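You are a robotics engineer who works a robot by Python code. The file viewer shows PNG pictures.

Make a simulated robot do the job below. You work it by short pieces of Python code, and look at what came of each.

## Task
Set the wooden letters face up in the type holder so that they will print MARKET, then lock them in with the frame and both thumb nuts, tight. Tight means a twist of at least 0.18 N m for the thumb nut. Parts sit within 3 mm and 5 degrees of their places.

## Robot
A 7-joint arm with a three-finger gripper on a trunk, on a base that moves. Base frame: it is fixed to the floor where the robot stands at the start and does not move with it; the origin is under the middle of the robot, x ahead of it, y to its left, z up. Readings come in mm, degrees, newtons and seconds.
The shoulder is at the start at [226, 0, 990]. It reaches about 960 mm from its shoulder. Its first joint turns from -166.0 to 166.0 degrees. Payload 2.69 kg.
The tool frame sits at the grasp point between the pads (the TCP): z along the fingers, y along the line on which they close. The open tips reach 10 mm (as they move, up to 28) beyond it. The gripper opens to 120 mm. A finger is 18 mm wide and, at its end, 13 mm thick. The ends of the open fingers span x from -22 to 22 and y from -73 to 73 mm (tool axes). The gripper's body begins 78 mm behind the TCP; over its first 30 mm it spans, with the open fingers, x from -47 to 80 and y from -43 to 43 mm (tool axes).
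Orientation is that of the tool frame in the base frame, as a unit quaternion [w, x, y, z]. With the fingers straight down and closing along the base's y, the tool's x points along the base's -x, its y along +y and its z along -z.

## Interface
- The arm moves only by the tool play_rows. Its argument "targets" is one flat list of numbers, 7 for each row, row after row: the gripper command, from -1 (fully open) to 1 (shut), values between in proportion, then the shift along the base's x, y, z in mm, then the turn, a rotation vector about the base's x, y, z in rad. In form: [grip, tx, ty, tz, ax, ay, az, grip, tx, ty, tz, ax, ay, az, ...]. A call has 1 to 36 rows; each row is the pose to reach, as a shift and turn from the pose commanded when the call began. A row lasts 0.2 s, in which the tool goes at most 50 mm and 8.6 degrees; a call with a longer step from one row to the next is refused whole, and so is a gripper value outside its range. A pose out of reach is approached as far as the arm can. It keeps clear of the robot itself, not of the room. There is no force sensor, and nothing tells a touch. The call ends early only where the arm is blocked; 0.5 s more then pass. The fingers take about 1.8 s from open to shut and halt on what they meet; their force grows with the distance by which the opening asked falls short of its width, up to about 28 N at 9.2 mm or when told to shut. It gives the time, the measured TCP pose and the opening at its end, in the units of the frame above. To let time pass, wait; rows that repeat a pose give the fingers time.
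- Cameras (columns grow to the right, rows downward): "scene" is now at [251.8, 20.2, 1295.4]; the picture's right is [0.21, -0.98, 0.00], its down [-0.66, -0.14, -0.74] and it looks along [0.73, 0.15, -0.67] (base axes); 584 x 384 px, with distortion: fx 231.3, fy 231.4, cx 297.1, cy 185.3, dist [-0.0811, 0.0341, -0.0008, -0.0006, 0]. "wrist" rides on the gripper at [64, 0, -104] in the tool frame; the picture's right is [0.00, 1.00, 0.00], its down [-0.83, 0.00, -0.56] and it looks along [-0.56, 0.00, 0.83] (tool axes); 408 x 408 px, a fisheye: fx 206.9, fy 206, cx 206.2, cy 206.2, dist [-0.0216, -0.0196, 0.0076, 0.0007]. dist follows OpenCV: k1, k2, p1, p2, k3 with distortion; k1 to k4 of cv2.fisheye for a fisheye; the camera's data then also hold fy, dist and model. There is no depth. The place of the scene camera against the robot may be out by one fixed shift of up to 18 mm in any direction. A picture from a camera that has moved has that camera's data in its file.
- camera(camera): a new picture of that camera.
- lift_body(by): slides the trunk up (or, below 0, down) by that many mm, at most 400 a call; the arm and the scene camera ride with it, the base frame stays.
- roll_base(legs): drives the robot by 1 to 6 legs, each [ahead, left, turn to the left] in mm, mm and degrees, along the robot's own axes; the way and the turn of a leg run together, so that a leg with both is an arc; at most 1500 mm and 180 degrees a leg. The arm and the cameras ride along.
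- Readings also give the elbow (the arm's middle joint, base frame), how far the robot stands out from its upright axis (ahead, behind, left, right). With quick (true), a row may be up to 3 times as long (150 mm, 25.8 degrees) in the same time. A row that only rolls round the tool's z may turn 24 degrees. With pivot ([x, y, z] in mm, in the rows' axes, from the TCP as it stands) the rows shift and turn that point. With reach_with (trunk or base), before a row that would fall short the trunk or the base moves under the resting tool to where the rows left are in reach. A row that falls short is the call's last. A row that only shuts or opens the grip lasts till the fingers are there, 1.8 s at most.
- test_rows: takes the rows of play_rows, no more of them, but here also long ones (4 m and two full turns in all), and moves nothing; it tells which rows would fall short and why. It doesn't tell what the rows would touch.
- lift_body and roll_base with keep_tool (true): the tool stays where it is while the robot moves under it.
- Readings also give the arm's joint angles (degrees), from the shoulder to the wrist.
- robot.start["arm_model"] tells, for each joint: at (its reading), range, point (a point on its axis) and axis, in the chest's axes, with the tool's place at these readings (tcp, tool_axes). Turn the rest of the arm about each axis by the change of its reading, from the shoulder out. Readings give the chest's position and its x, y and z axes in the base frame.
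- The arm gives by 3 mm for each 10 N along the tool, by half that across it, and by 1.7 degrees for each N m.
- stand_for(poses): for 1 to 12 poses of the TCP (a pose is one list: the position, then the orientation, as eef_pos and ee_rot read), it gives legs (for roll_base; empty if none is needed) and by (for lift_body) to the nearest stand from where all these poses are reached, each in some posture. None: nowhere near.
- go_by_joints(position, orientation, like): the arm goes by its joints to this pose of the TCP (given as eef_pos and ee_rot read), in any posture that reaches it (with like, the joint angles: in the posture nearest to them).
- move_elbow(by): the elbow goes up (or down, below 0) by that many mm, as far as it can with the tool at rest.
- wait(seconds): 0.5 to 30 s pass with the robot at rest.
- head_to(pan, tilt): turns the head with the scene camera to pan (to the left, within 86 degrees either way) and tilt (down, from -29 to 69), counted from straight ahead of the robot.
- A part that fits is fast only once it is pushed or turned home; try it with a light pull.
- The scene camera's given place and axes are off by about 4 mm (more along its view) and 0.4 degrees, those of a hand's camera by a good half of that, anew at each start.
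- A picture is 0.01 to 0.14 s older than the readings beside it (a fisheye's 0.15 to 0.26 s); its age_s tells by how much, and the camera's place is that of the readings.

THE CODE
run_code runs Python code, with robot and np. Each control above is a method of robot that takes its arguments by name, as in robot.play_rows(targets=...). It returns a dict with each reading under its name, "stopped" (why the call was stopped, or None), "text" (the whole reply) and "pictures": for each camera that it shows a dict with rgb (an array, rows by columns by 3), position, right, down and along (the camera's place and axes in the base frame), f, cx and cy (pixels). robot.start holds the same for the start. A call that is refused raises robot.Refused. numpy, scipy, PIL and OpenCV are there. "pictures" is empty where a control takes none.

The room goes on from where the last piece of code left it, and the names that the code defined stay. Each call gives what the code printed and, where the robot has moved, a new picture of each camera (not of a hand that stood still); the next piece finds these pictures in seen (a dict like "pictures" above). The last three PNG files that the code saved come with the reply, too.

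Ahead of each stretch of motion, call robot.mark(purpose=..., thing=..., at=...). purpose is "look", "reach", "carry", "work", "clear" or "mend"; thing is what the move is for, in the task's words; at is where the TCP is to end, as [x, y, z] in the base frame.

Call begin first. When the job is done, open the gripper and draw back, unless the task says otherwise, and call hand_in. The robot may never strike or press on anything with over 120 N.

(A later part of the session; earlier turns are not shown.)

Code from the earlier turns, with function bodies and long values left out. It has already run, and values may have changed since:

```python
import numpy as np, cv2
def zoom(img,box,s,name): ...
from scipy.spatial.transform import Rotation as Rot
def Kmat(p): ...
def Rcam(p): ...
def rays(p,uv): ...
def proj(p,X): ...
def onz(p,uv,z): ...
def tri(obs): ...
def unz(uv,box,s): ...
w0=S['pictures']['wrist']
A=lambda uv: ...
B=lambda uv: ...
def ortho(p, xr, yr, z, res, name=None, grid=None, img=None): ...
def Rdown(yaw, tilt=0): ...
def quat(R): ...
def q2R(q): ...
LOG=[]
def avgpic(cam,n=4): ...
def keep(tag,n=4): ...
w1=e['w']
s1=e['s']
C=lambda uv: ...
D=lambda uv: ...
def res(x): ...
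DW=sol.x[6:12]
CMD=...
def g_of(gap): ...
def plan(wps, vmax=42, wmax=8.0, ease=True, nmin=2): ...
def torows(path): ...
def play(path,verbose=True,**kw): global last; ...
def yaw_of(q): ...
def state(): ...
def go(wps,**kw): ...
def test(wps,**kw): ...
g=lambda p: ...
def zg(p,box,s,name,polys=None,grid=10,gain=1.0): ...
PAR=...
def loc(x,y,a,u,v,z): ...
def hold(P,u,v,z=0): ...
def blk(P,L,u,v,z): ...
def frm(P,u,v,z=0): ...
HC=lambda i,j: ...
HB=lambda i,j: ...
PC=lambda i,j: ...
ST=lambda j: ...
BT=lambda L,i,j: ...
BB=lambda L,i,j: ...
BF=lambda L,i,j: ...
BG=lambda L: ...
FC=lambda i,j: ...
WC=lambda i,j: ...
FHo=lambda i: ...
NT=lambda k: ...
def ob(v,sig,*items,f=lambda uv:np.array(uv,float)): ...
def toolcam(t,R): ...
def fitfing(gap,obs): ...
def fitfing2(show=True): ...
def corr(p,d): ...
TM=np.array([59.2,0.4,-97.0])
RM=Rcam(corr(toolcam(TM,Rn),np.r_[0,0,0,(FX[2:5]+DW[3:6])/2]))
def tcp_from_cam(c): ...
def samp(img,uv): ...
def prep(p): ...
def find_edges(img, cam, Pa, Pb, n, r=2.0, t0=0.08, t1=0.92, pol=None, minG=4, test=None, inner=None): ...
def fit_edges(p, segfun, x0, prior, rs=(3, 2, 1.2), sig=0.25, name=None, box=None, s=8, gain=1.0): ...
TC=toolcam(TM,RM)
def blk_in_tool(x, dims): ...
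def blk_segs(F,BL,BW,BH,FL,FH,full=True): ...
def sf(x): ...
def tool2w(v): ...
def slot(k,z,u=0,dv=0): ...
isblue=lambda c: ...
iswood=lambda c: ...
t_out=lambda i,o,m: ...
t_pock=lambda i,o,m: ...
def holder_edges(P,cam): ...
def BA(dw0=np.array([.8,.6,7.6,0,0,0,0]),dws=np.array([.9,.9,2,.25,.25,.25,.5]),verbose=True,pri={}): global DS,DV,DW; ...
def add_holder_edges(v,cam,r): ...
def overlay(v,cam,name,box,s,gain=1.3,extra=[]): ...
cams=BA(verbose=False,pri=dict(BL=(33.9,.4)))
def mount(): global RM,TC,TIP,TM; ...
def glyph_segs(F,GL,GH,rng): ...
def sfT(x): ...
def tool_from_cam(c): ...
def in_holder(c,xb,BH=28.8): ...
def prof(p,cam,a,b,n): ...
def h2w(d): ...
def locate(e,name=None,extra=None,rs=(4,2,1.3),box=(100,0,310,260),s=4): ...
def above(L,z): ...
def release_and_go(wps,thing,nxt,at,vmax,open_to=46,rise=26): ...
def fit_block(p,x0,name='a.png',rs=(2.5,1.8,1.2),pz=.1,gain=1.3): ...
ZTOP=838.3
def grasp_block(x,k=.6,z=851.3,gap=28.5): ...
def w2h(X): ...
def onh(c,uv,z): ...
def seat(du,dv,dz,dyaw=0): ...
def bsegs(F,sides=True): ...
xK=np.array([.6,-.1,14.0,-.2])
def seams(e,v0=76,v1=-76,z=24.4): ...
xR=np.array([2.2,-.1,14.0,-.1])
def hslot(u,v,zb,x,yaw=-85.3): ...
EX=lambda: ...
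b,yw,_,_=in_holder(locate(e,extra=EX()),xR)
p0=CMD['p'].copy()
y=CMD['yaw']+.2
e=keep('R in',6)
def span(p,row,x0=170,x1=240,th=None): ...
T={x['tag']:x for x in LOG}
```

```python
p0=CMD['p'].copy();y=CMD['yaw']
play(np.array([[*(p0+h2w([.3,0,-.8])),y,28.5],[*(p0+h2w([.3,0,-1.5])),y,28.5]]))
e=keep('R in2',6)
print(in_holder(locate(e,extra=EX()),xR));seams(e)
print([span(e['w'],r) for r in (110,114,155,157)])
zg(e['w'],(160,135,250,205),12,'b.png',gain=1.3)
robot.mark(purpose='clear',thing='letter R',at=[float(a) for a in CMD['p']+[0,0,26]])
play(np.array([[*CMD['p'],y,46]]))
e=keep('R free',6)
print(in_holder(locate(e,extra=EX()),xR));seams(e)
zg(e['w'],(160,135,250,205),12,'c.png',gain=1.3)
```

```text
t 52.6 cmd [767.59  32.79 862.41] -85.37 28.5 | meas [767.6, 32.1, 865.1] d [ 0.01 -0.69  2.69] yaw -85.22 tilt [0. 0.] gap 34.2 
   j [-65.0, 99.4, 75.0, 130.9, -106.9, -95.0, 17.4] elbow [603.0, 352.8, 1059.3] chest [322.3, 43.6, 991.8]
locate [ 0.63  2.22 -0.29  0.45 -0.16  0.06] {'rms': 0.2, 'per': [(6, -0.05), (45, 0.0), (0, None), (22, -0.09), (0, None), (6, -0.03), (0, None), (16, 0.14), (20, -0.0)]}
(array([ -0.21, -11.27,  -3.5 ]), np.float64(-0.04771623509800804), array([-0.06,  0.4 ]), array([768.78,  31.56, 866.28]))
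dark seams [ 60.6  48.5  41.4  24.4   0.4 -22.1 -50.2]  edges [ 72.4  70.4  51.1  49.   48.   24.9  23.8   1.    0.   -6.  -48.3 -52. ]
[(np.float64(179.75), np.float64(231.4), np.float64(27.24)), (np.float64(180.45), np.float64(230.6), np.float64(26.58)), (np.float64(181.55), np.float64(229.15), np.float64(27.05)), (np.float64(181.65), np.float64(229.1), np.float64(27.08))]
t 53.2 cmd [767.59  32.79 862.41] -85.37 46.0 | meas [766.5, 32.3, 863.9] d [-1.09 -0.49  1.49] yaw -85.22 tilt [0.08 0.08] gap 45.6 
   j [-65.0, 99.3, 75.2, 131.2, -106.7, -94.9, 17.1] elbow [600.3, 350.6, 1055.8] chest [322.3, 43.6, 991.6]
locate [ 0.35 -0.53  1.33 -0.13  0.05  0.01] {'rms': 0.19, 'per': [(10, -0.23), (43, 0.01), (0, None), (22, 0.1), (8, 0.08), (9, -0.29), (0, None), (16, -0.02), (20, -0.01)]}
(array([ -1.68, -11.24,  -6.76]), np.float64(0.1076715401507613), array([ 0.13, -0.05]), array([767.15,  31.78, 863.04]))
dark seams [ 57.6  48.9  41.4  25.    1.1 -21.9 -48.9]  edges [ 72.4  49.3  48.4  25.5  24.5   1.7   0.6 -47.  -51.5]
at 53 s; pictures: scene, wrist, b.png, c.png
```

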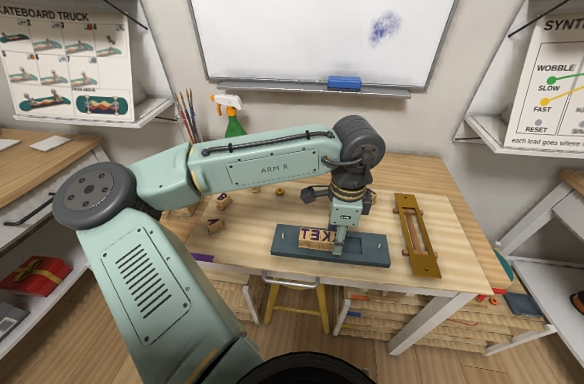

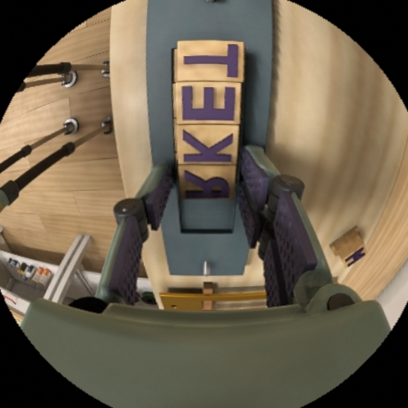

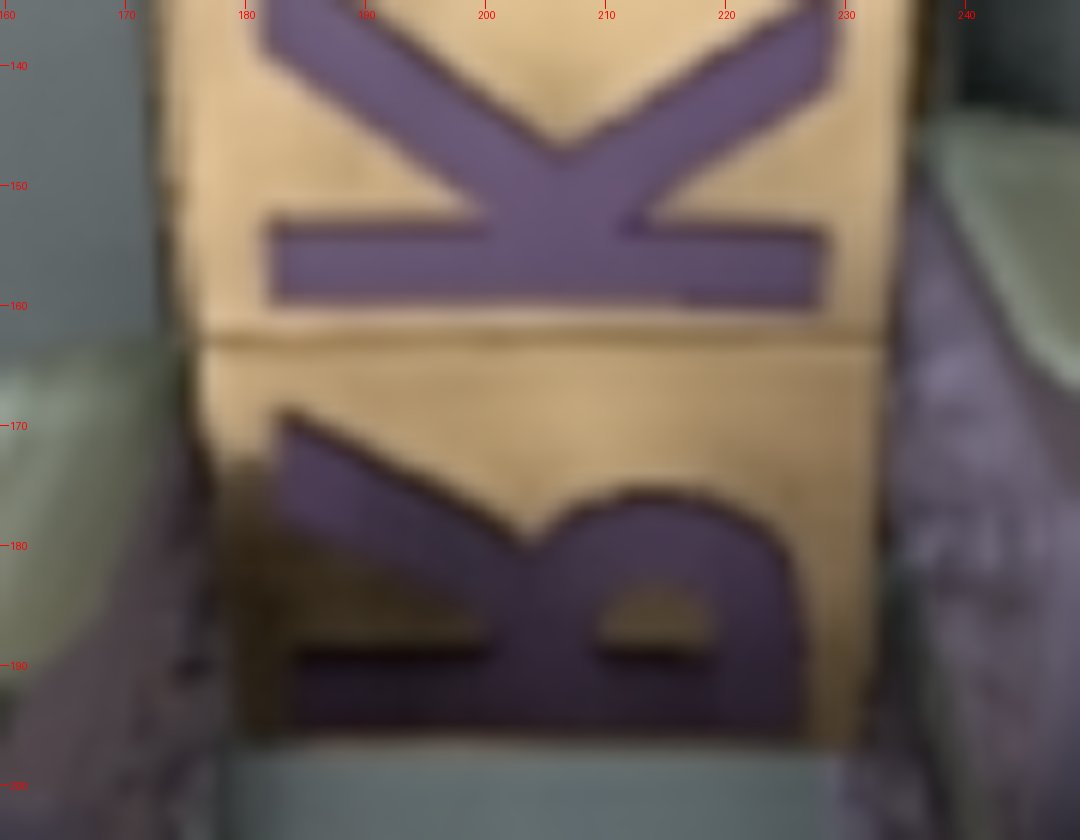

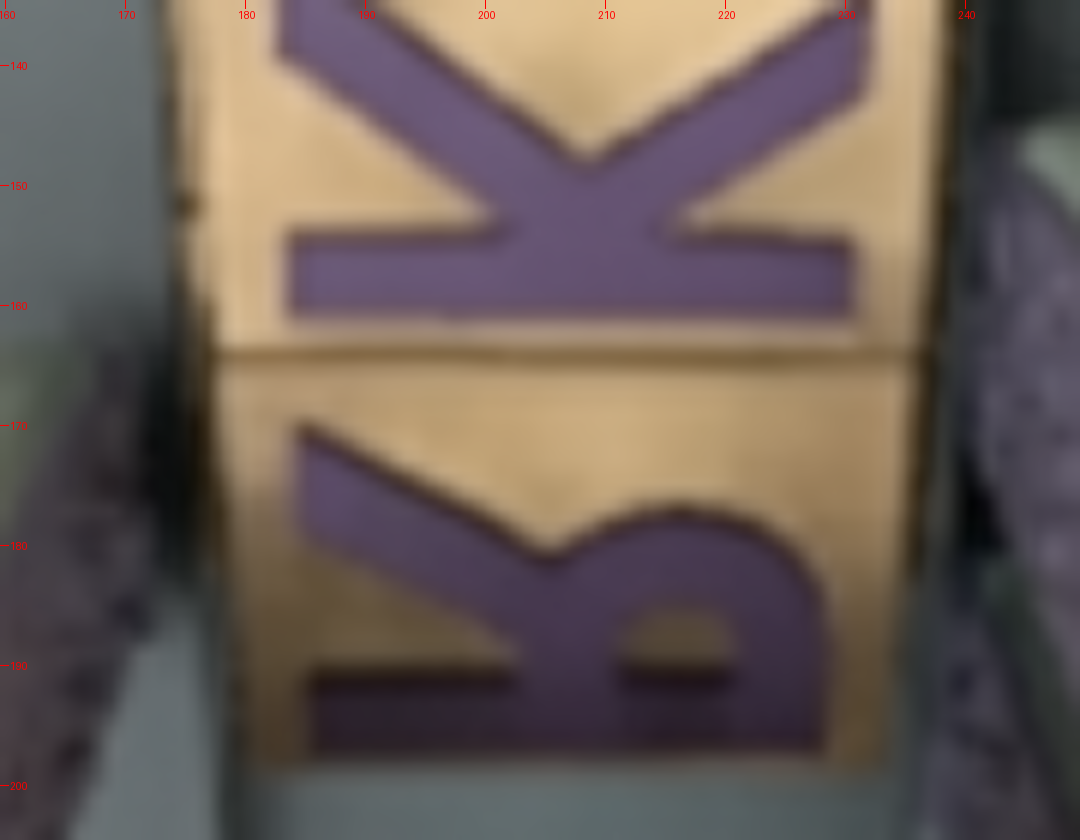

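```python
zg(w1,(220,120,340,260),7,'a.png');zg(s1,(120,140,250,250),8,'b.png');zg(w0,(230,220,340,320),8,'c.png')
```

```text
at 53 s; pictures: a.png, b.png, c.png
```

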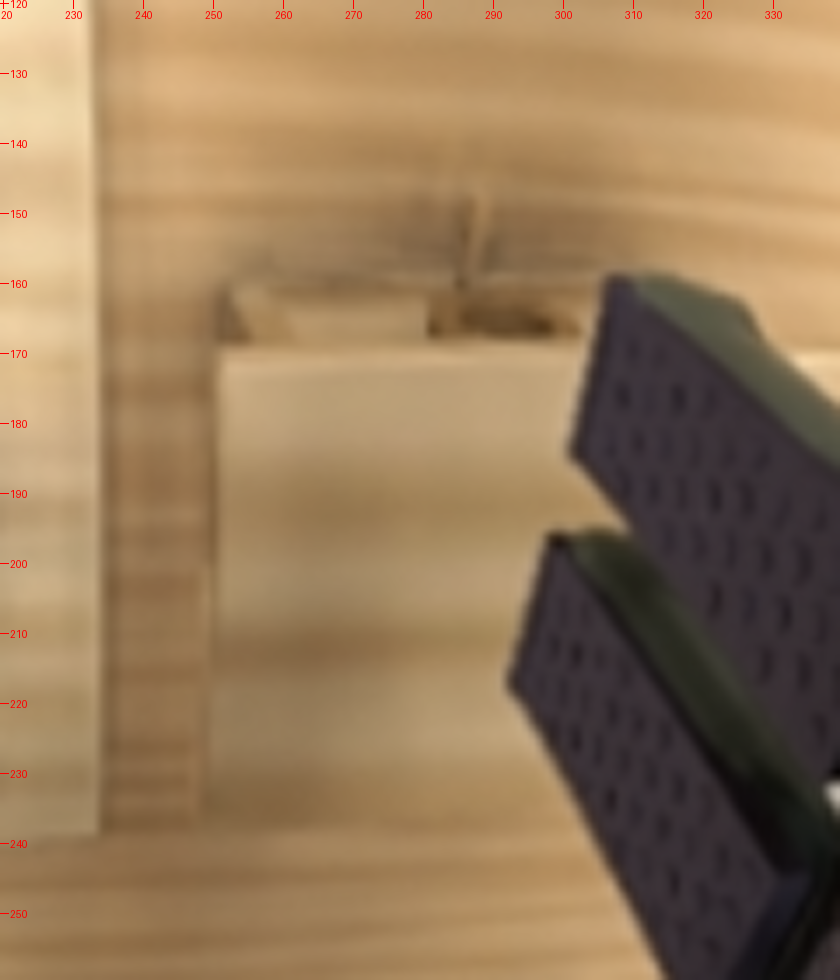

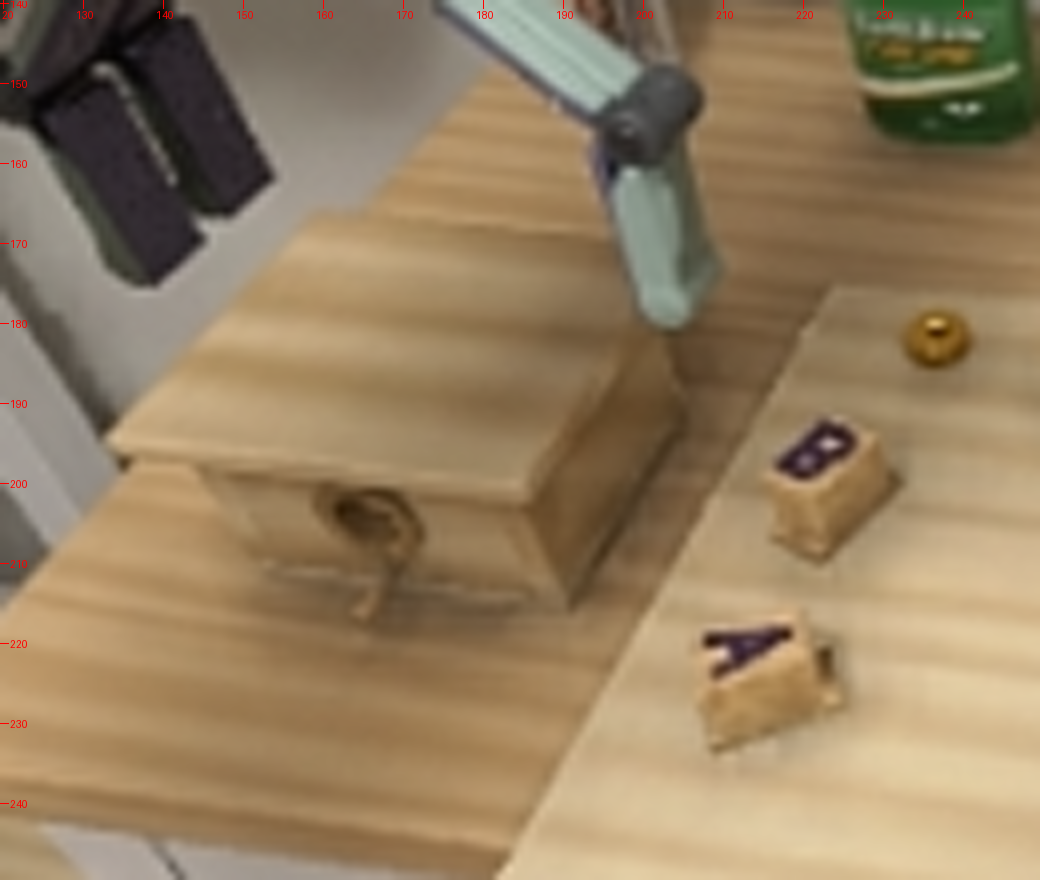

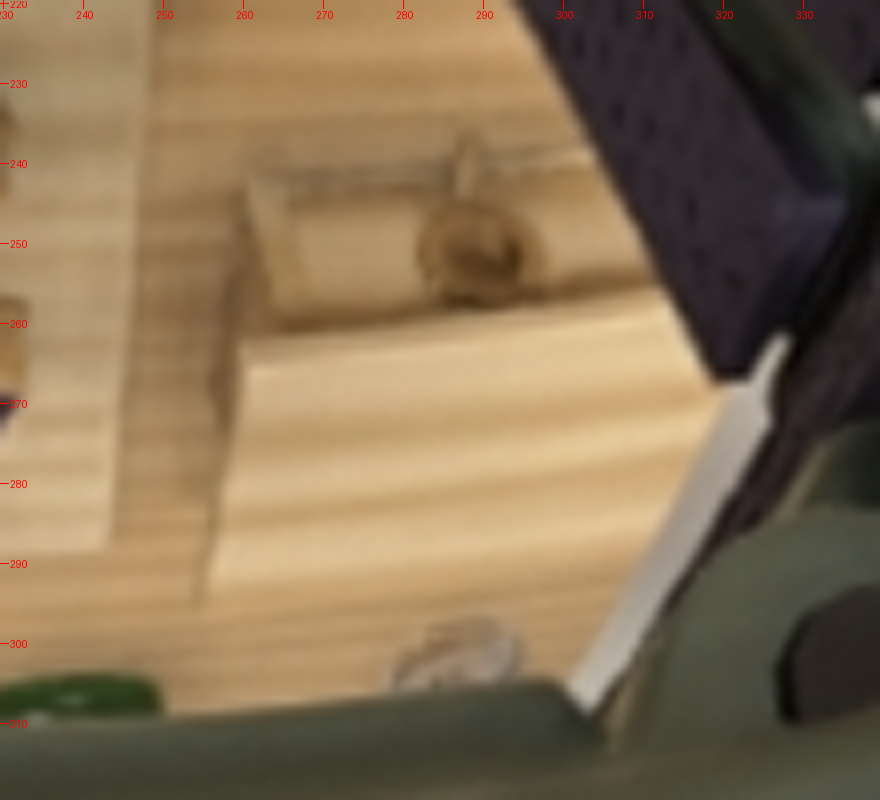

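```python
print(tri([(cams['w1'],(250.5,171.5)),(cams['w0'],(260,265)),(cams['s1'],(185,199.5))]))
print(tri([(cams['w1'],(248,238)),(cams['w0'],(255,295))]))
pa=above('A',884)
wpsA=[(CMD['p']+[0,0,28],CMD['yaw'],46),((CMD['p']+pa)/2+[0,0,36],-112,50),(pa+[0,-10,8],-139,50),(pa,-140.5,50)]
test(wpsA+[(above('A',851),-140.5,50)])
```

```text
(array([774.56, 412.57, 879.04]), [array([0. , 0.6]), array([-0.1,  0.4]), array([-0.2,  0.6])])
(array([899.87, 426.64, 872.64]), [array([ 0.4, -0.1]), array([-0.3,  0. ])])
11 rows
every row is in reach
at 53 s; pictures: scene, wrist
```

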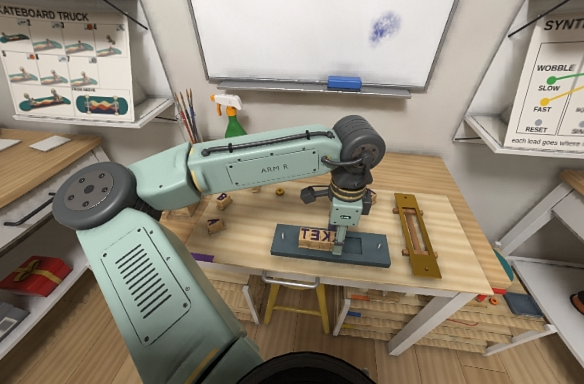

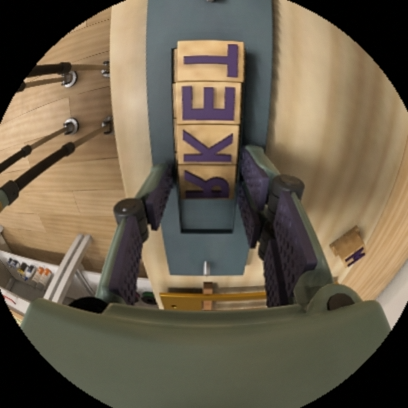

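```python
wpsA[0]=(CMD['p']+[0,0,32],CMD['yaw'],46)
robot.mark(purpose='reach',thing='letter A',at=[float(a) for a in above('A',851)])
go(wpsA,vmax=[16,38,34,5])
e=keep('above A',6)
xa=fit_block(e['w'],[0,0,CMD['p'][2]+.8-ZTOP,0],rs=(3.5,2,1.2),pz=.05,name='b.png')
```

```text
t 56.5 cmd [757.86 337.7  884.  ] -140.5 50.0 | meas [758.3, 336.2, 886.0] d [ 0.44 -1.5   2.  ] yaw -140.12 tilt [-0.28 -0.22] gap 50.4 
   j [-97.4, 98.6, 76.3, 111.1, -103.5, -99.7, 124.5] elbow [410.2, 400.1, 1055.9] chest [322.4, 43.6, 991.7]
block in tool [ 1.61  0.81 46.5   1.01] {'rms': 0.42, 'per': [(20, -0.04), (20, 0.36), (4, 0.01), (5, -0.04), (12, 0.03), (10, -0.22)]}
at 57 s; pictures: scene, wrist, b.png
```

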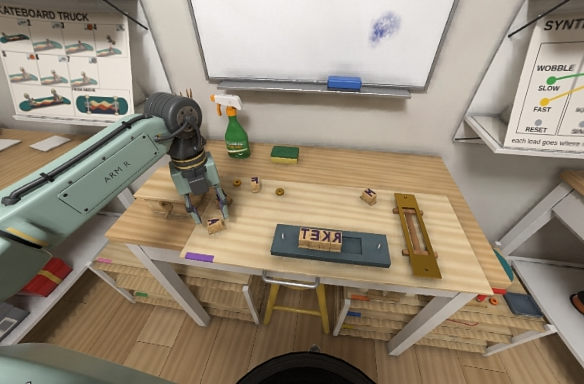

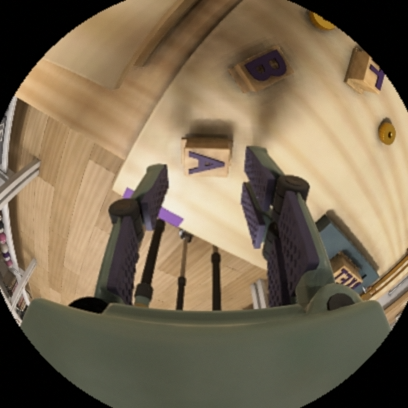

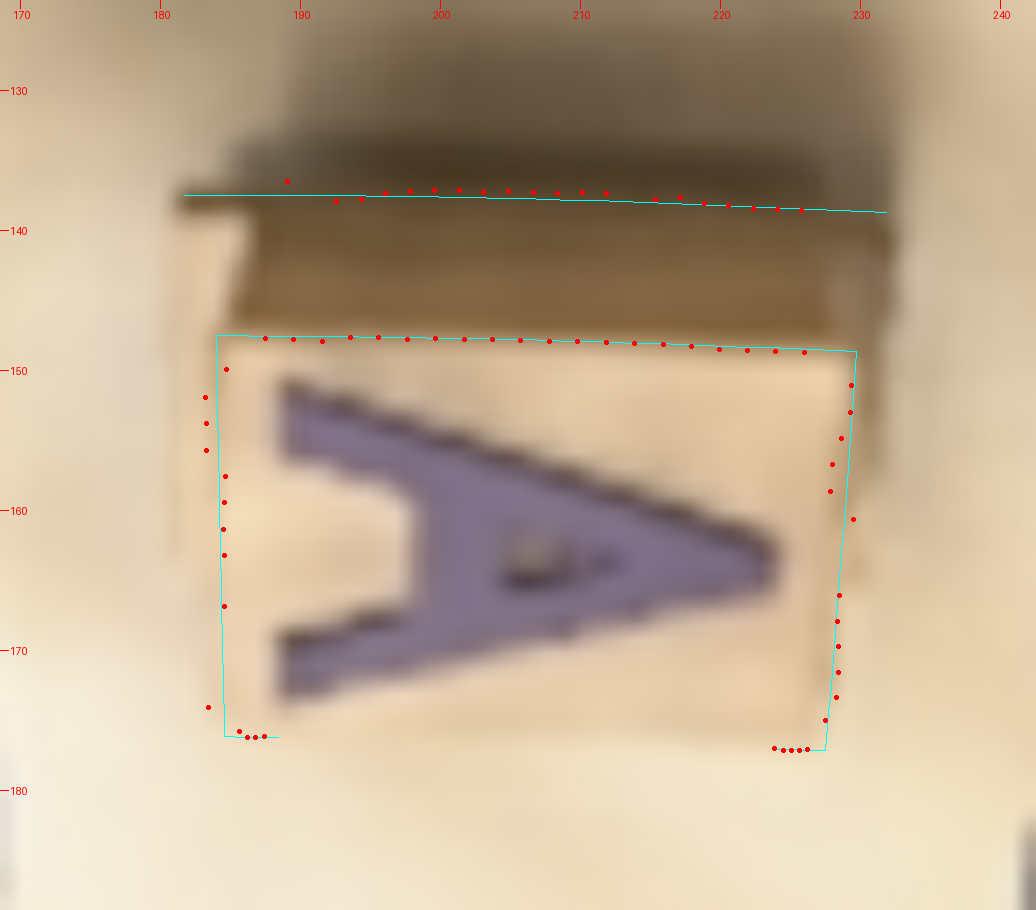

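```python
grasp_block(xa,k=.9)
e=keep('A gripped',6)
xA=fit_block(e['w'],[0,0,14.0,0],pz=.03)
```

```text
t 58.9 cmd [759.44 338.05 851.3 ] -141.51 28.5 | meas [759.8, 338.2, 853.6] d [0.36 0.15 2.3 ] yaw -141.57 tilt [-0.11 -0.04] gap 34.0 
   j [-97.5, 95.7, 79.1, 112.6, -99.6, -97.9, 125.3] elbow [407.4, 405.7, 1037.9] chest [322.4, 43.6, 991.7]
block in tool [-0.7  -0.05 14.   -0.21] {'rms': 0.34, 'per': [(19, -0.44), (23, 0.4), (5, 0.01), (4, 0.05), (14, 0.11), (11, -0.07)]}
at 59 s; pictures: scene, wrist, a.png
```

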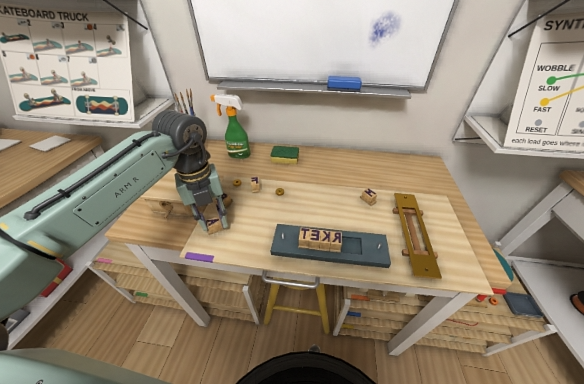

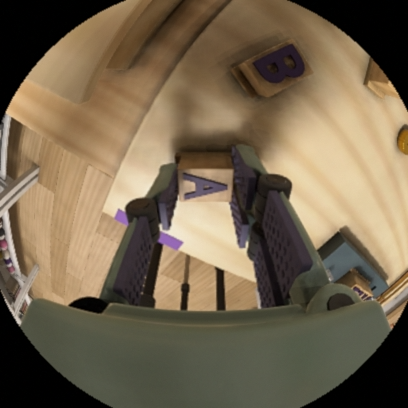

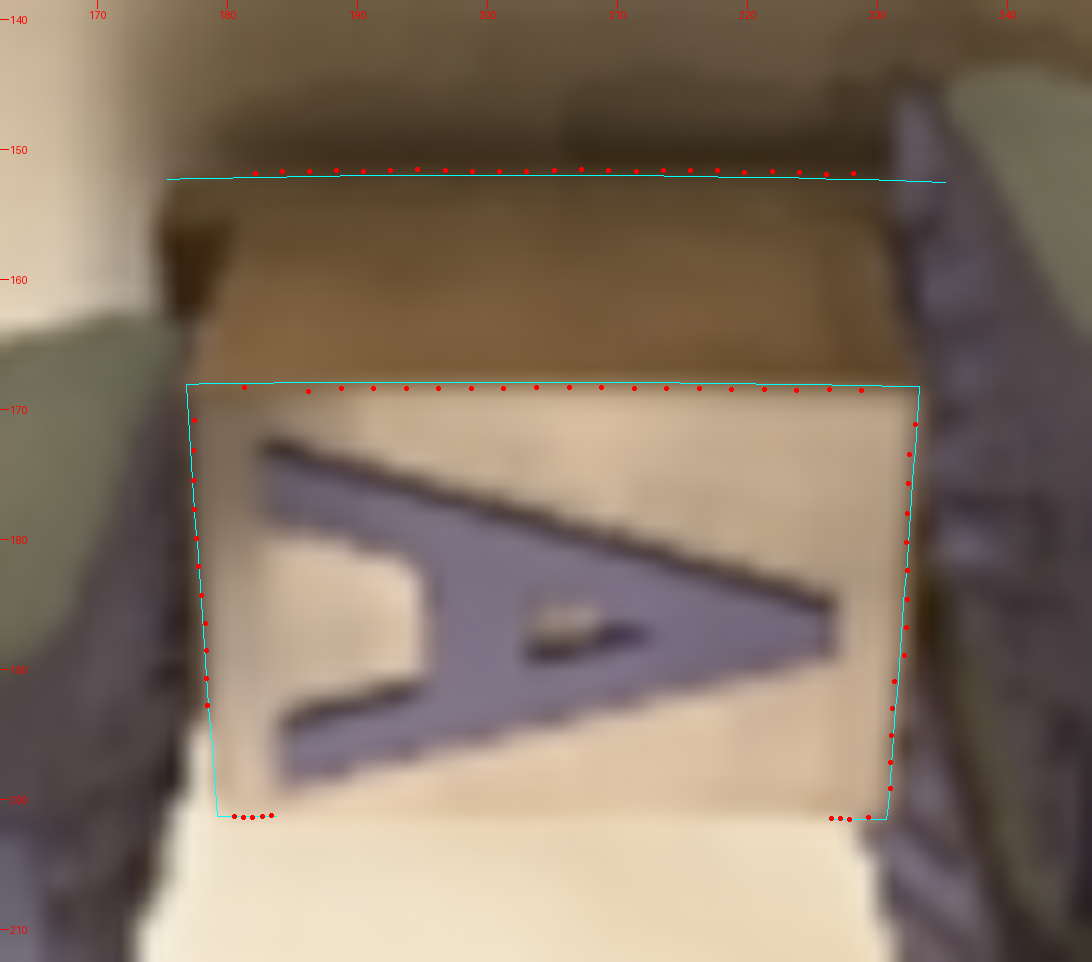

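```python
xA=np.array([-.8,-.05,14.0,-.2])
BIAS=np.array([1.4,-1.2,1.4])
ph=hslot(0.2,-38,11,xA)
robot.mark(purpose='carry',thing='letter A',at=[float(a) for a in hslot(0,-35,-5,xA)])
go([(CMD['p']+[0,-3,34],-139,28.5),(np.array([760,240,912.]),-122,28.5),(hslot(0,-30,43,xA),-87,28.5),(hslot(.2,-40,33,xA),-85.5,28.5),(hslot(.2,-38.5,14,xA),-85.5,28.5),(ph,-85.5,28.5)],vmax=[20,38,40,14,12,4])
e=keep('A hover',6)
b,yw,_,_=in_holder(locate(e,'a.png',extra=EX(),box=(100,0,310,300)),xA);print(b,yw);seams(e)
zg(e['w'],(150,90,270,240),7,'b.png',gain=1.6)
```

```text
t 62.2 cmd [769.64   9.43 879.39] -85.5 28.5 | meas [769.9, 7.9, 880.8] d [ 0.26 -1.53  1.41] yaw -85.54 tilt [ 0.08 -0.08] gap 34.0 
   j [-63.0, 108.4, 76.4, 129.5, -112.7, -88.3, 17.2] elbow [606.3, 329.7, 1113.6] chest [322.4, 43.6, 991.4]
locate [-0.57 -3.11  0.18 -1.07  0.26 -0.12] {'rms': 0.14, 'per': [(3, -0.09), (36, -0.03), (0, None), (23, 0.0), (0, None), (0, None), (0, None), (0, None), (20, -0.0)]}
[ -1.32 -37.57  10.52] 0.1754597475039077
dark seams [ 58.6  49.2  34.5  25.7  19.5   4.6   1.8 -23.8 -52.3]  edges [ 72.4  49.7  48.7  26.2  25.2   2.5   1.1 -22.1 -31.2 -35.1]
at 62 s; pictures: scene, wrist, a.png, b.png
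```

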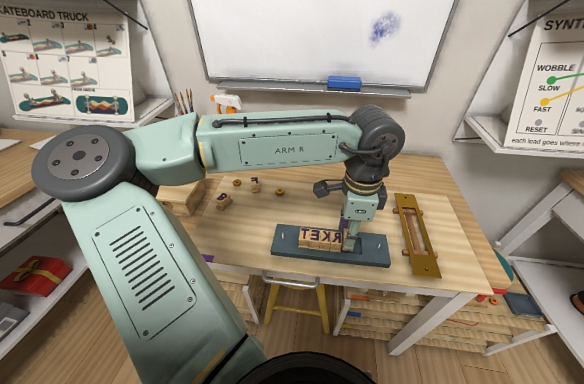

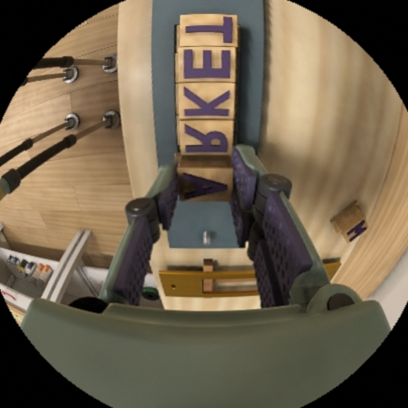

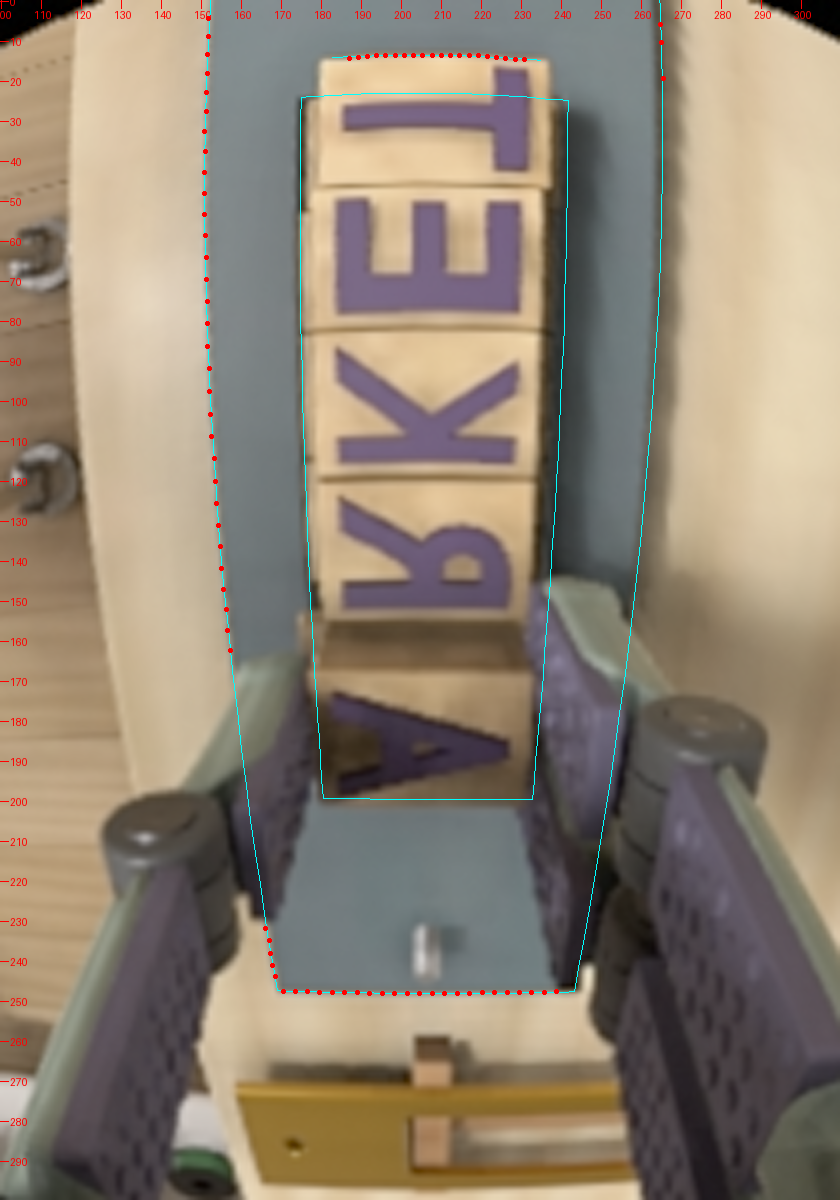

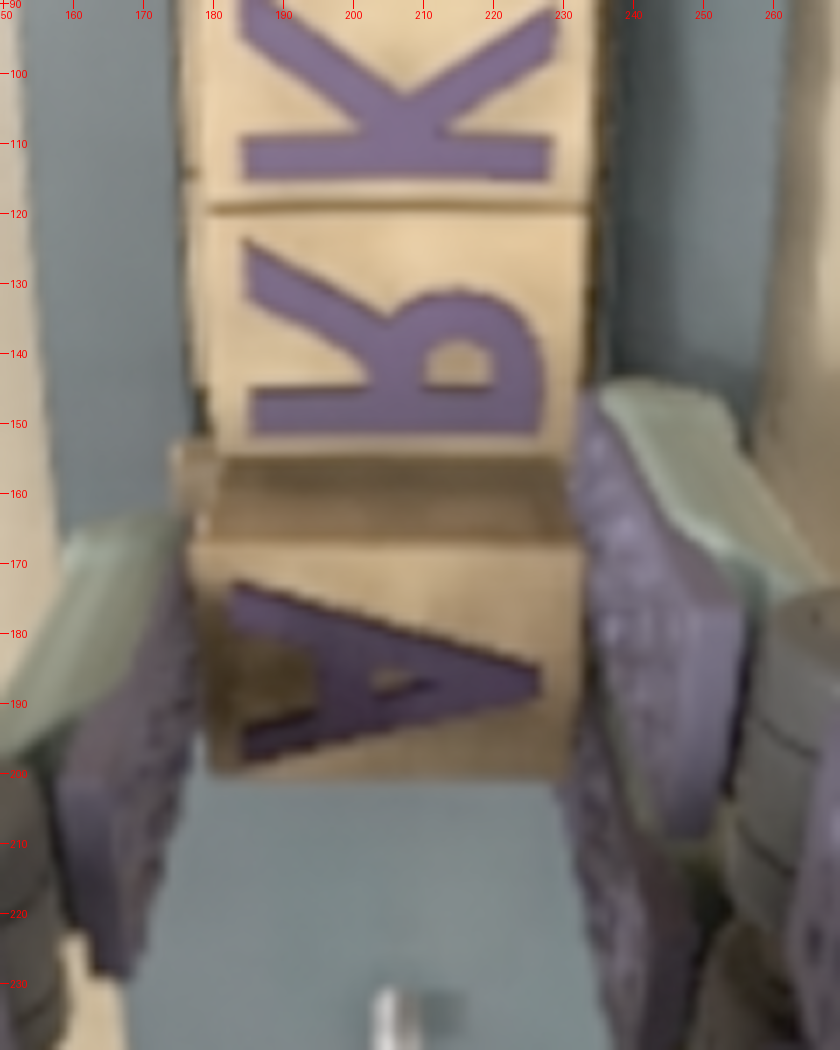

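```python
def t_out(i,o,m): return isblue(i)&((o[...,0]-o[...,2])>(i[...,0]-i[...,2])+14)&(o[...,0]>o[...,2]*1.08)
def holder_edges(P,cam):
    c=cam['position']; sg=[]
    cl=Rot.from_euler('z',-P['hyaw'],degrees=True).apply(c-hold(P,0,0))
    for (a,b,out,n) in[((1,-1),(1,1),cl[0]>P['HW']/2,60),((-1,-1),(-1,1),cl[0]<-P['HW']/2,60),((-1,1),(1,1),cl[1]>P['HL']/2,24),((-1,-1),(1,-1),cl[1]<-P['HL']/2,24)]:
        inn=hold(P,0,0)-(HC(*a)(P)+HC(*b)(P))/2; inn/=np.linalg.norm(inn)
        if not out: sg.append((HC(*a),HC(*b),dict(n=n,t0=.02,t1=.98,pol=(1,0,-1),inner=inn,test=t_out,minG=3)))
    for (a,b,n) in[((1,-1),(1,1),40),((-1,-1),(-1,1),40),((-1,1),(1,1),16),((-1,-1),(1,-1),16)]:
        inn=hold(P,0,0)-(PC(*a)(P)+PC(*b)(P))/2; inn/=np.linalg.norm(inn)
        sg.append((PC(*a),PC(*b),dict(n=n,t0=.05,t1=.95,pol=(1,1,1),inner=inn,test=t_pock,minG=6)))
    return sg
def locate(e,name=None,extra=None,rs=(4,2,1.3),box=(100,0,310,300),s=4,sig=.8,quiet=False):
    p=e['w']; c0=corr(p,DW)
    Rt=q2R(e['q']/np.linalg.norm(e['q'])); Rm=Rot.from_matrix([Rt@RM,Rcam(c0)]).mean().as_matrix()
    c0['position']=(c0['position']+e['pos']+Rt@TM)/2; c0['right'],c0['down'],c0['along']=Rm.T
    sg=[(fa(PAR),fb(PAR),kw) for fa,fb,kw in holder_edges(PAR,c0)]+(extra or [])
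    x,sd,info=fit_edges(p,lambda x:(corr(c0,x),sg),np.zeros(6),np.array([1.2,1.2,1.2,.15,.15,.3]),rs=rs,sig=sig,name=name,box=box,s=s,gain=1.4)
    c=corr(c0,x); e['cam']=c
    if not quiet: print('locate',x,info)
    return c
T={x['tag']:x for x in LOG}
for tag,xb in[('K hover',xK),('K in',xK),('R hover',xR),('R mouth',xR),('R in',xR),('R in2',xR),('R free',xR),('A hover',xA)]:
    b,yw,tl,tp=in_holder(locate(T[tag],'a.png' if tag=='A hover' else None),xb);print(tag,b,round(yw,2),tl,tp-T[tag]['pos']);seams(T[tag])
print(onh(e['cam'],[(180.5,152),(231.5,152),(206,154.6)],24.4))
```

```text
locate [ 0.2   1.33 -0.3  -0.12  0.06 -0.28] {'rms': 0.18, 'per': [(35, -0.1), (45, 0.0), (24, 0.05), (22, 0.0), (8, 0.05), (11, -0.2), (0, None), (16, 0.21)]}
K hover [ 0.7   9.88 11.79] 0.34 [-0.09 -0.28] [ 0.09 -0.5   1.09]
dark seams [ 67.2  58.2  48.9  21.8   3.3  -6.3 -47.9]  edges [ 72.5  49.6  48.2  25.4  15.4   8.9 -45.8 -50. ]
locate [ 0.47 -0.12  1.16 -0.13  0.01 -0.11] {'rms': 0.15, 'per': [(41, -0.09), (50, 0.0), (17, 0.01), (22, 0.0), (8, 0.1), (13, -0.2), (0, None), (16, -0.0)]}
K in [-0.24 12.46 -5.04] 0.31 [-0.01 -0.26] [ 0.28 -0.42 -0.65]
dark seams [ 59.4  48.9  25.2   8.5 -44.2]  edges [ 72.6  49.5  48.2  25.8  24.6 -47. ]
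locate [ 0.14  0.71  0.93 -0.16  0.01 -0.11] {'rms': 0.11, 'per': [(31, -0.02), (42, -0.0), (0, None), (22, -0.0), (1, 0.08), (4, -0.14), (0, None), (16, 0.06)]}
R hover [  0.73 -13.17  12.6 ] 0.32 [ 0.02 -0.08] [-0.09 -1.31  0.9 ]
dark seams [ 66.6  58.5  48.2  33.   24.5  -1.2 -32.8 -52.7]  edges [ 71.9  48.7  47.8  25.1  23.8   0.8  -7.9 -12.1 -35.  -54.2]
locate [-0.59  1.12  1.63 -0.11 -0.   -0.05] {'rms': 0.21, 'per': [(36, 0.02), (44, 0.05), (0, None), (22, -0.1), (2, -1.03), (6, -0.3), (0, None), (16, 0.1)]}
R mouth [ -0.59 -12.56  -1.69] -0.19 [0.08 0.  ] [ 0.07 -1.38 -0.09]
dark seams [ 66.4  60.3  48.   39.7  24.5  15.8  -0.5 -24.  -50.4]  edges [ 71.8  48.6  47.5  24.9  23.9   0.8  -1.6  -5.7 -48.7 -52.3]
locate [-0.19  1.34 -0.19 -0.12  0.01 -0.12] {'rms': 0.19, 'per': [(37, 0.0), (44, 0.0), (0, None), (22, -0.1), (0, None), (6, -0.1), (0, None), (16, 0.15)]}
R in [ -0.57 -12.    -3.48] 0.18 [ 0.1  -0.08] [ 0.75 -0.86  1.22]
dark seams [ 59.6  48.3  41.1  24.6  15.6   0.2 -22.7 -50. ]  edges [ 71.9  48.7  47.8  25.1  24.1   1.   -0.4  -6.3 -47.9 -51.7]
locate [-0.11  0.69  0.74 -0.07  0.01 -0.11] {'rms': 0.16, 'per': [(37, -0.0), (45, 0.0), (0, None), (22, -0.09), (0, None), (6, -0.14), (0, None), (16, 0.11)]}
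R in2 [ -0.58 -11.84  -4.71] 0.19 [-0.01 -0.12] [ 0.79 -0.76 -0.01]
dark seams [ 58.4  48.1  40.8  24.4   0.6 -21.7 -49.8]  edges [ 71.7  48.6  47.6  24.9  23.8   1.2   0.2  -5.8 -47.8 -51.6]
locate [ 0.37 -0.58  1.38 -0.15  0.04 -0.09] {'rms': 0.16, 'per': [(35, -0.02), (44, 0.01), (0, None), (22, 0.1), (8, 0.08), (9, -0.29), (0, None), (16, -0.1)]}
R free [ -1.73 -11.29  -6.81] 0.18 [ 0.07 -0.07] [ 0.65 -0.55 -0.91]
dark seams [ 57.7  48.8  41.4  25.    1.1 -21.9 -48.9]  edges [ 72.4  49.2  48.4  25.5  24.5   1.7   0.6 -47.  -51.5]
locate [ 0.1   0.63  1.05 -0.14  0.03 -0.04] {'rms': 0.11, 'per': [(28, -0.03), (36, -0.01), (0, None), (22, 0.0), (0, None), (0, None), (0, None), (0, None)]}
A hover [ -1.23 -38.89  10.89] -0.03 [ 0.08 -0.27] [-0.28 -0.48 -0.12]
dark seams [ 58.8  48.2  34.1  24.2  16.3   0.1 -26.  -53.9]  edges [ 71.6  48.7  47.7  24.7  23.7   0.8  -0.6 -23.8 -32.9 -36.8]
[[-17.33 -21.89  24.4 ]
 [ 15.84 -21.76  24.4 ]
 [ -0.73 -23.85  24.4 ]]
at 62 s; pictures: a.png
```

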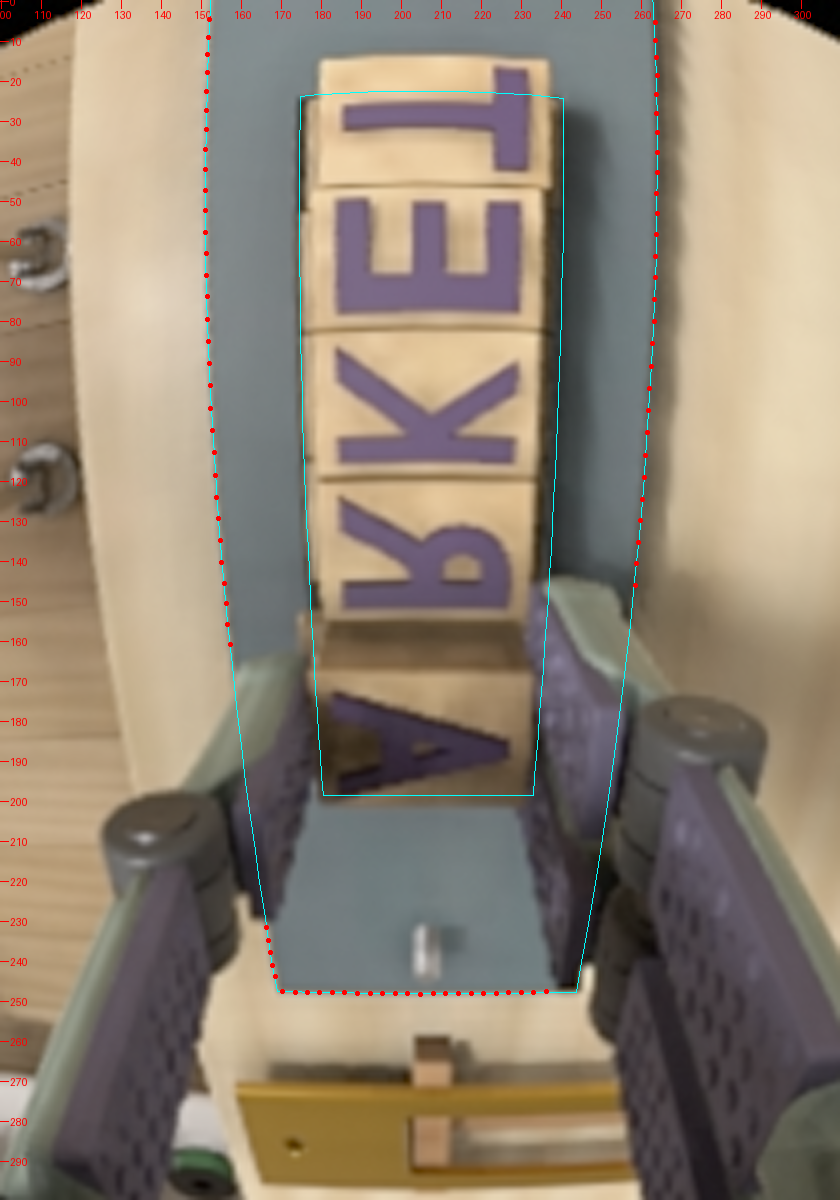

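```python
go([(CMD['p']+h2w([1.1,.6,-1.5]),CMD['yaw'],28.5),(CMD['p']+h2w([1.1,2.1,-9.3]),CMD['yaw'],28.5)],vmax=[2,5])
e=keep('A mouth',6)
b,yw,_,_=in_holder(locate(e),xA);print(b,yw);seams(e)
zg(e['w'],(150,90,270,240),7,'b.png',gain=1.6)
```

```text
t 63.5 cmd [770.56  11.61 870.09] -85.5 28.5 | meas [770.3, 10.7, 872.4] d [-0.26 -0.91  2.31] yaw -85.54 tilt [ 0.08 -0.08] gap 34.0 
   j [-63.3, 107.7, 77.4, 130.1, -111.4, -87.8, 17.3] elbow [605.8, 335.5, 1108.8] chest [322.5, 43.6, 991.4]
locate [-0.46  0.2   0.82 -0.24  0.01 -0.07] {'rms': 0.12, 'per': [(30, -0.0), (39, 0.01), (0, None), (22, 0.0), (0, None), (0, None), (0, None), (15, -0.01)]}
[ -0.5  -36.08   2.37] -0.021218101751074414
dark seams [ 67.2  57.1  48.2  32.7  24.5  17.1   3.6   0.3 -24.6 -46.1 -54.8]  edges [ 71.9  48.6  47.7  24.9  24.1   1.1  -0.3 -23.4 -26.7 -30.1 -53.  -56.4]
at 64 s; pictures: scene, wrist, b.png
```

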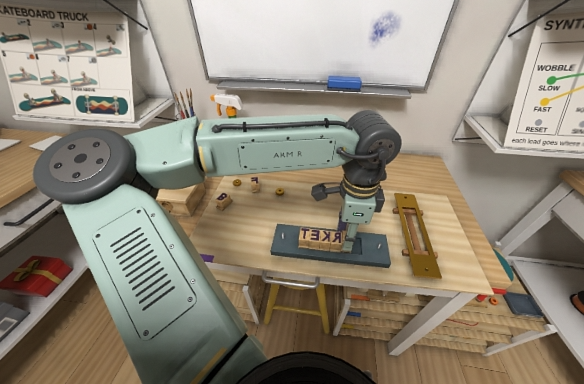

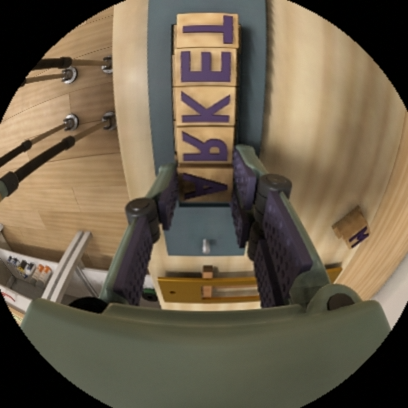

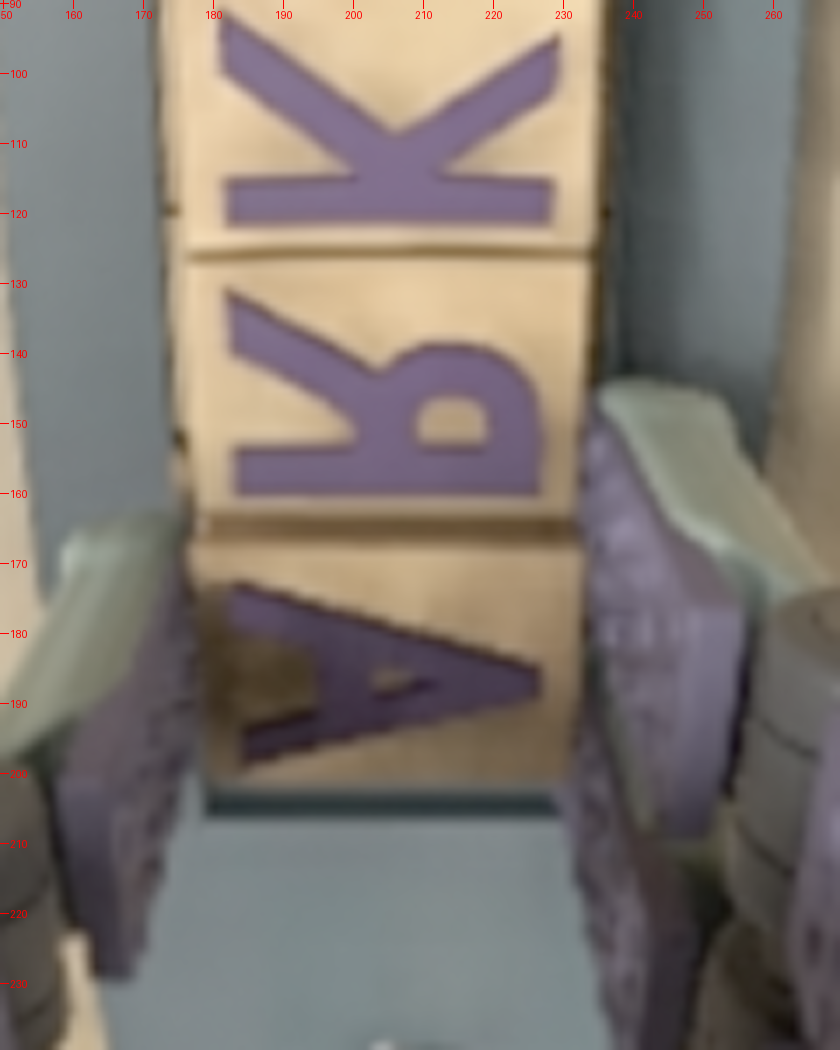

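```python
p0=CMD['p'].copy();y=CMD['yaw']
play(np.array([[*(p0+h2w([.4,0,-3.3])),y,28.5],[*(p0+h2w([.4,0,-6.3])),y,28.5],[*(p0+h2w([.4,1.5,-6.9])),y,28.5],[*(p0+h2w([.4,1.5,-7.4])),y,28.5]]))
e=keep('A in',6)
b,yw,_,_=in_holder(locate(e),xA);print(b,yw);seams(e)
zg(e['w'],(150,90,270,240),7,'b.png',gain=1.6)
```

```text
t 64.4 cmd [770.84  13.14 862.69] -85.5 28.5 | meas [769.9, 12.2, 865.1] d [-0.94 -0.94  2.41] yaw -85.54 tilt [ 0.01 -0.16] gap 34.0 
   j [-63.2, 107.0, 78.4, 130.2, -110.5, -87.4, 17.3] elbow [602.5, 334.1, 1101.5] chest [322.3, 43.6, 991.5]
locate [ 0.01  0.7   0.61 -0.1   0.03  0.03] {'rms': 0.15, 'per': [(32, -0.0), (39, -0.01), (0, None), (22, -0.1), (0, None), (0, None), (0, None), (15, 0.1)]}
[ -0.06 -35.46  -4.94] -0.05748066934330609
dark seams [ 56.9  48.5  29.9  24.6  16.8   4.2   0.8 -23.  -40.2 -53.4]  edges [ 71.9  50.7  48.9  48.   25.   24.1   1.2   0.3 -22.5 -23.5 -26.  -52.2 -55.3]
at 64 s; pictures: scene, wrist, b.png
```

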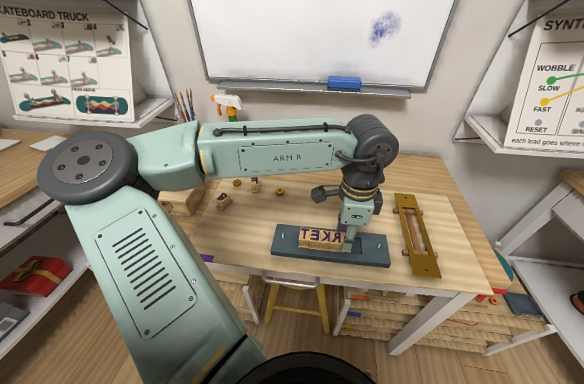

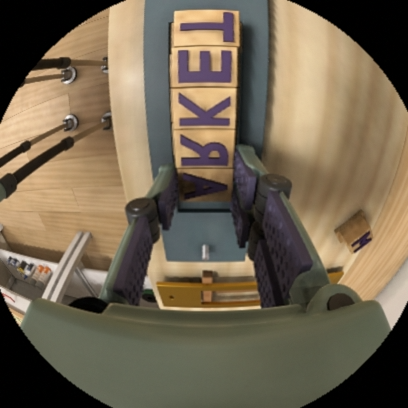

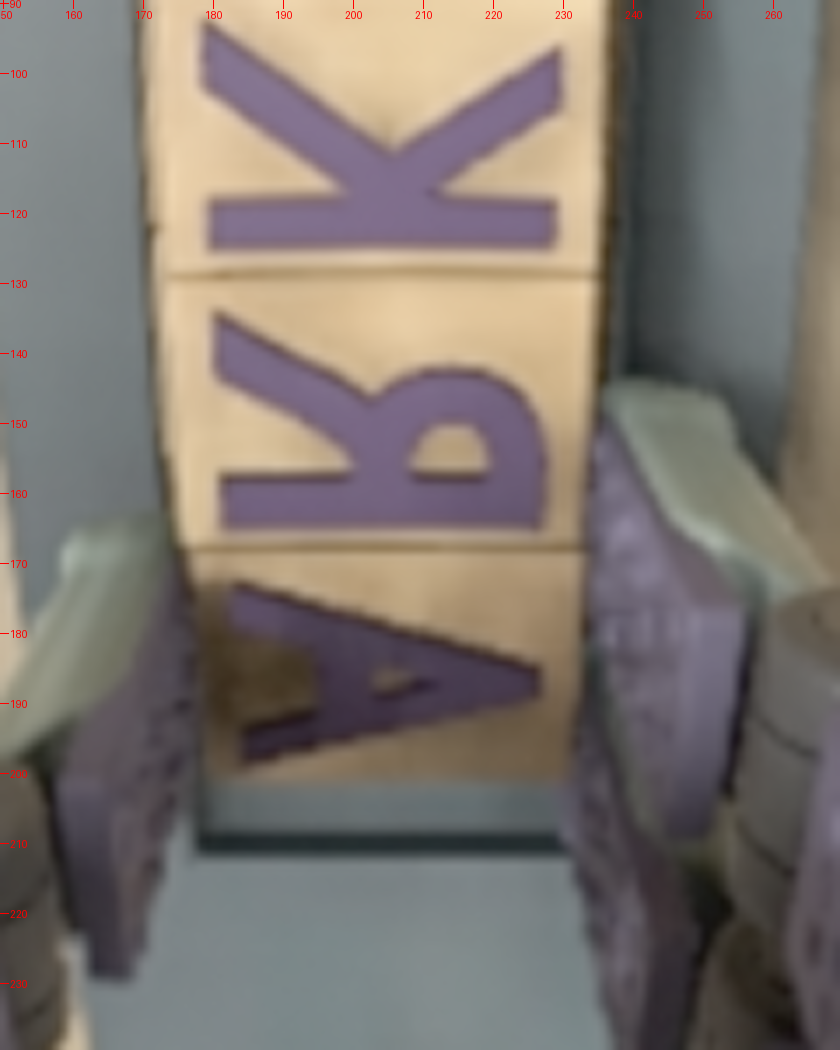

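```python
pm=above('M',884)
release_and_go([((CMD['p']+pm)/2+[0,0,32],-62,50),(pm+[-8,2,8],-42,50),(pm,-40.4,50)],'letter A','letter M',above('M',851),[38,34,5],rise=30)
e=keep('above M',6)
xm=fit_block(e['w'],[0,0,CMD['p'][2]+.8-ZTOP,0],rs=(3.5,2,1.2),pz=.05,name='b.png')
```

```text
t 68.1 cmd [946.34 -44.91 884.  ] -40.4 50.0 | meas [946.3, -44.5, 884.7] d [-0.04  0.41  0.7 ] yaw -40.24 tilt [-0.08 -0.22] gap 49.1 
   j [-38.3, 107.7, 87.9, 92.5, -108.0, -91.1, -14.4] elbow [711.5, 231.4, 1102.2] chest [320.9, 44.9, 991.0]
block in tool [-1.99  0.17 46.46  1.53] {'rms': 0.44, 'per': [(15, -0.51), (24, 0.33), (1, -0.23), (5, -0.2), (14, -0.16), (14, 0.32)]}
at 68 s; pictures: scene, wrist, b.png
```

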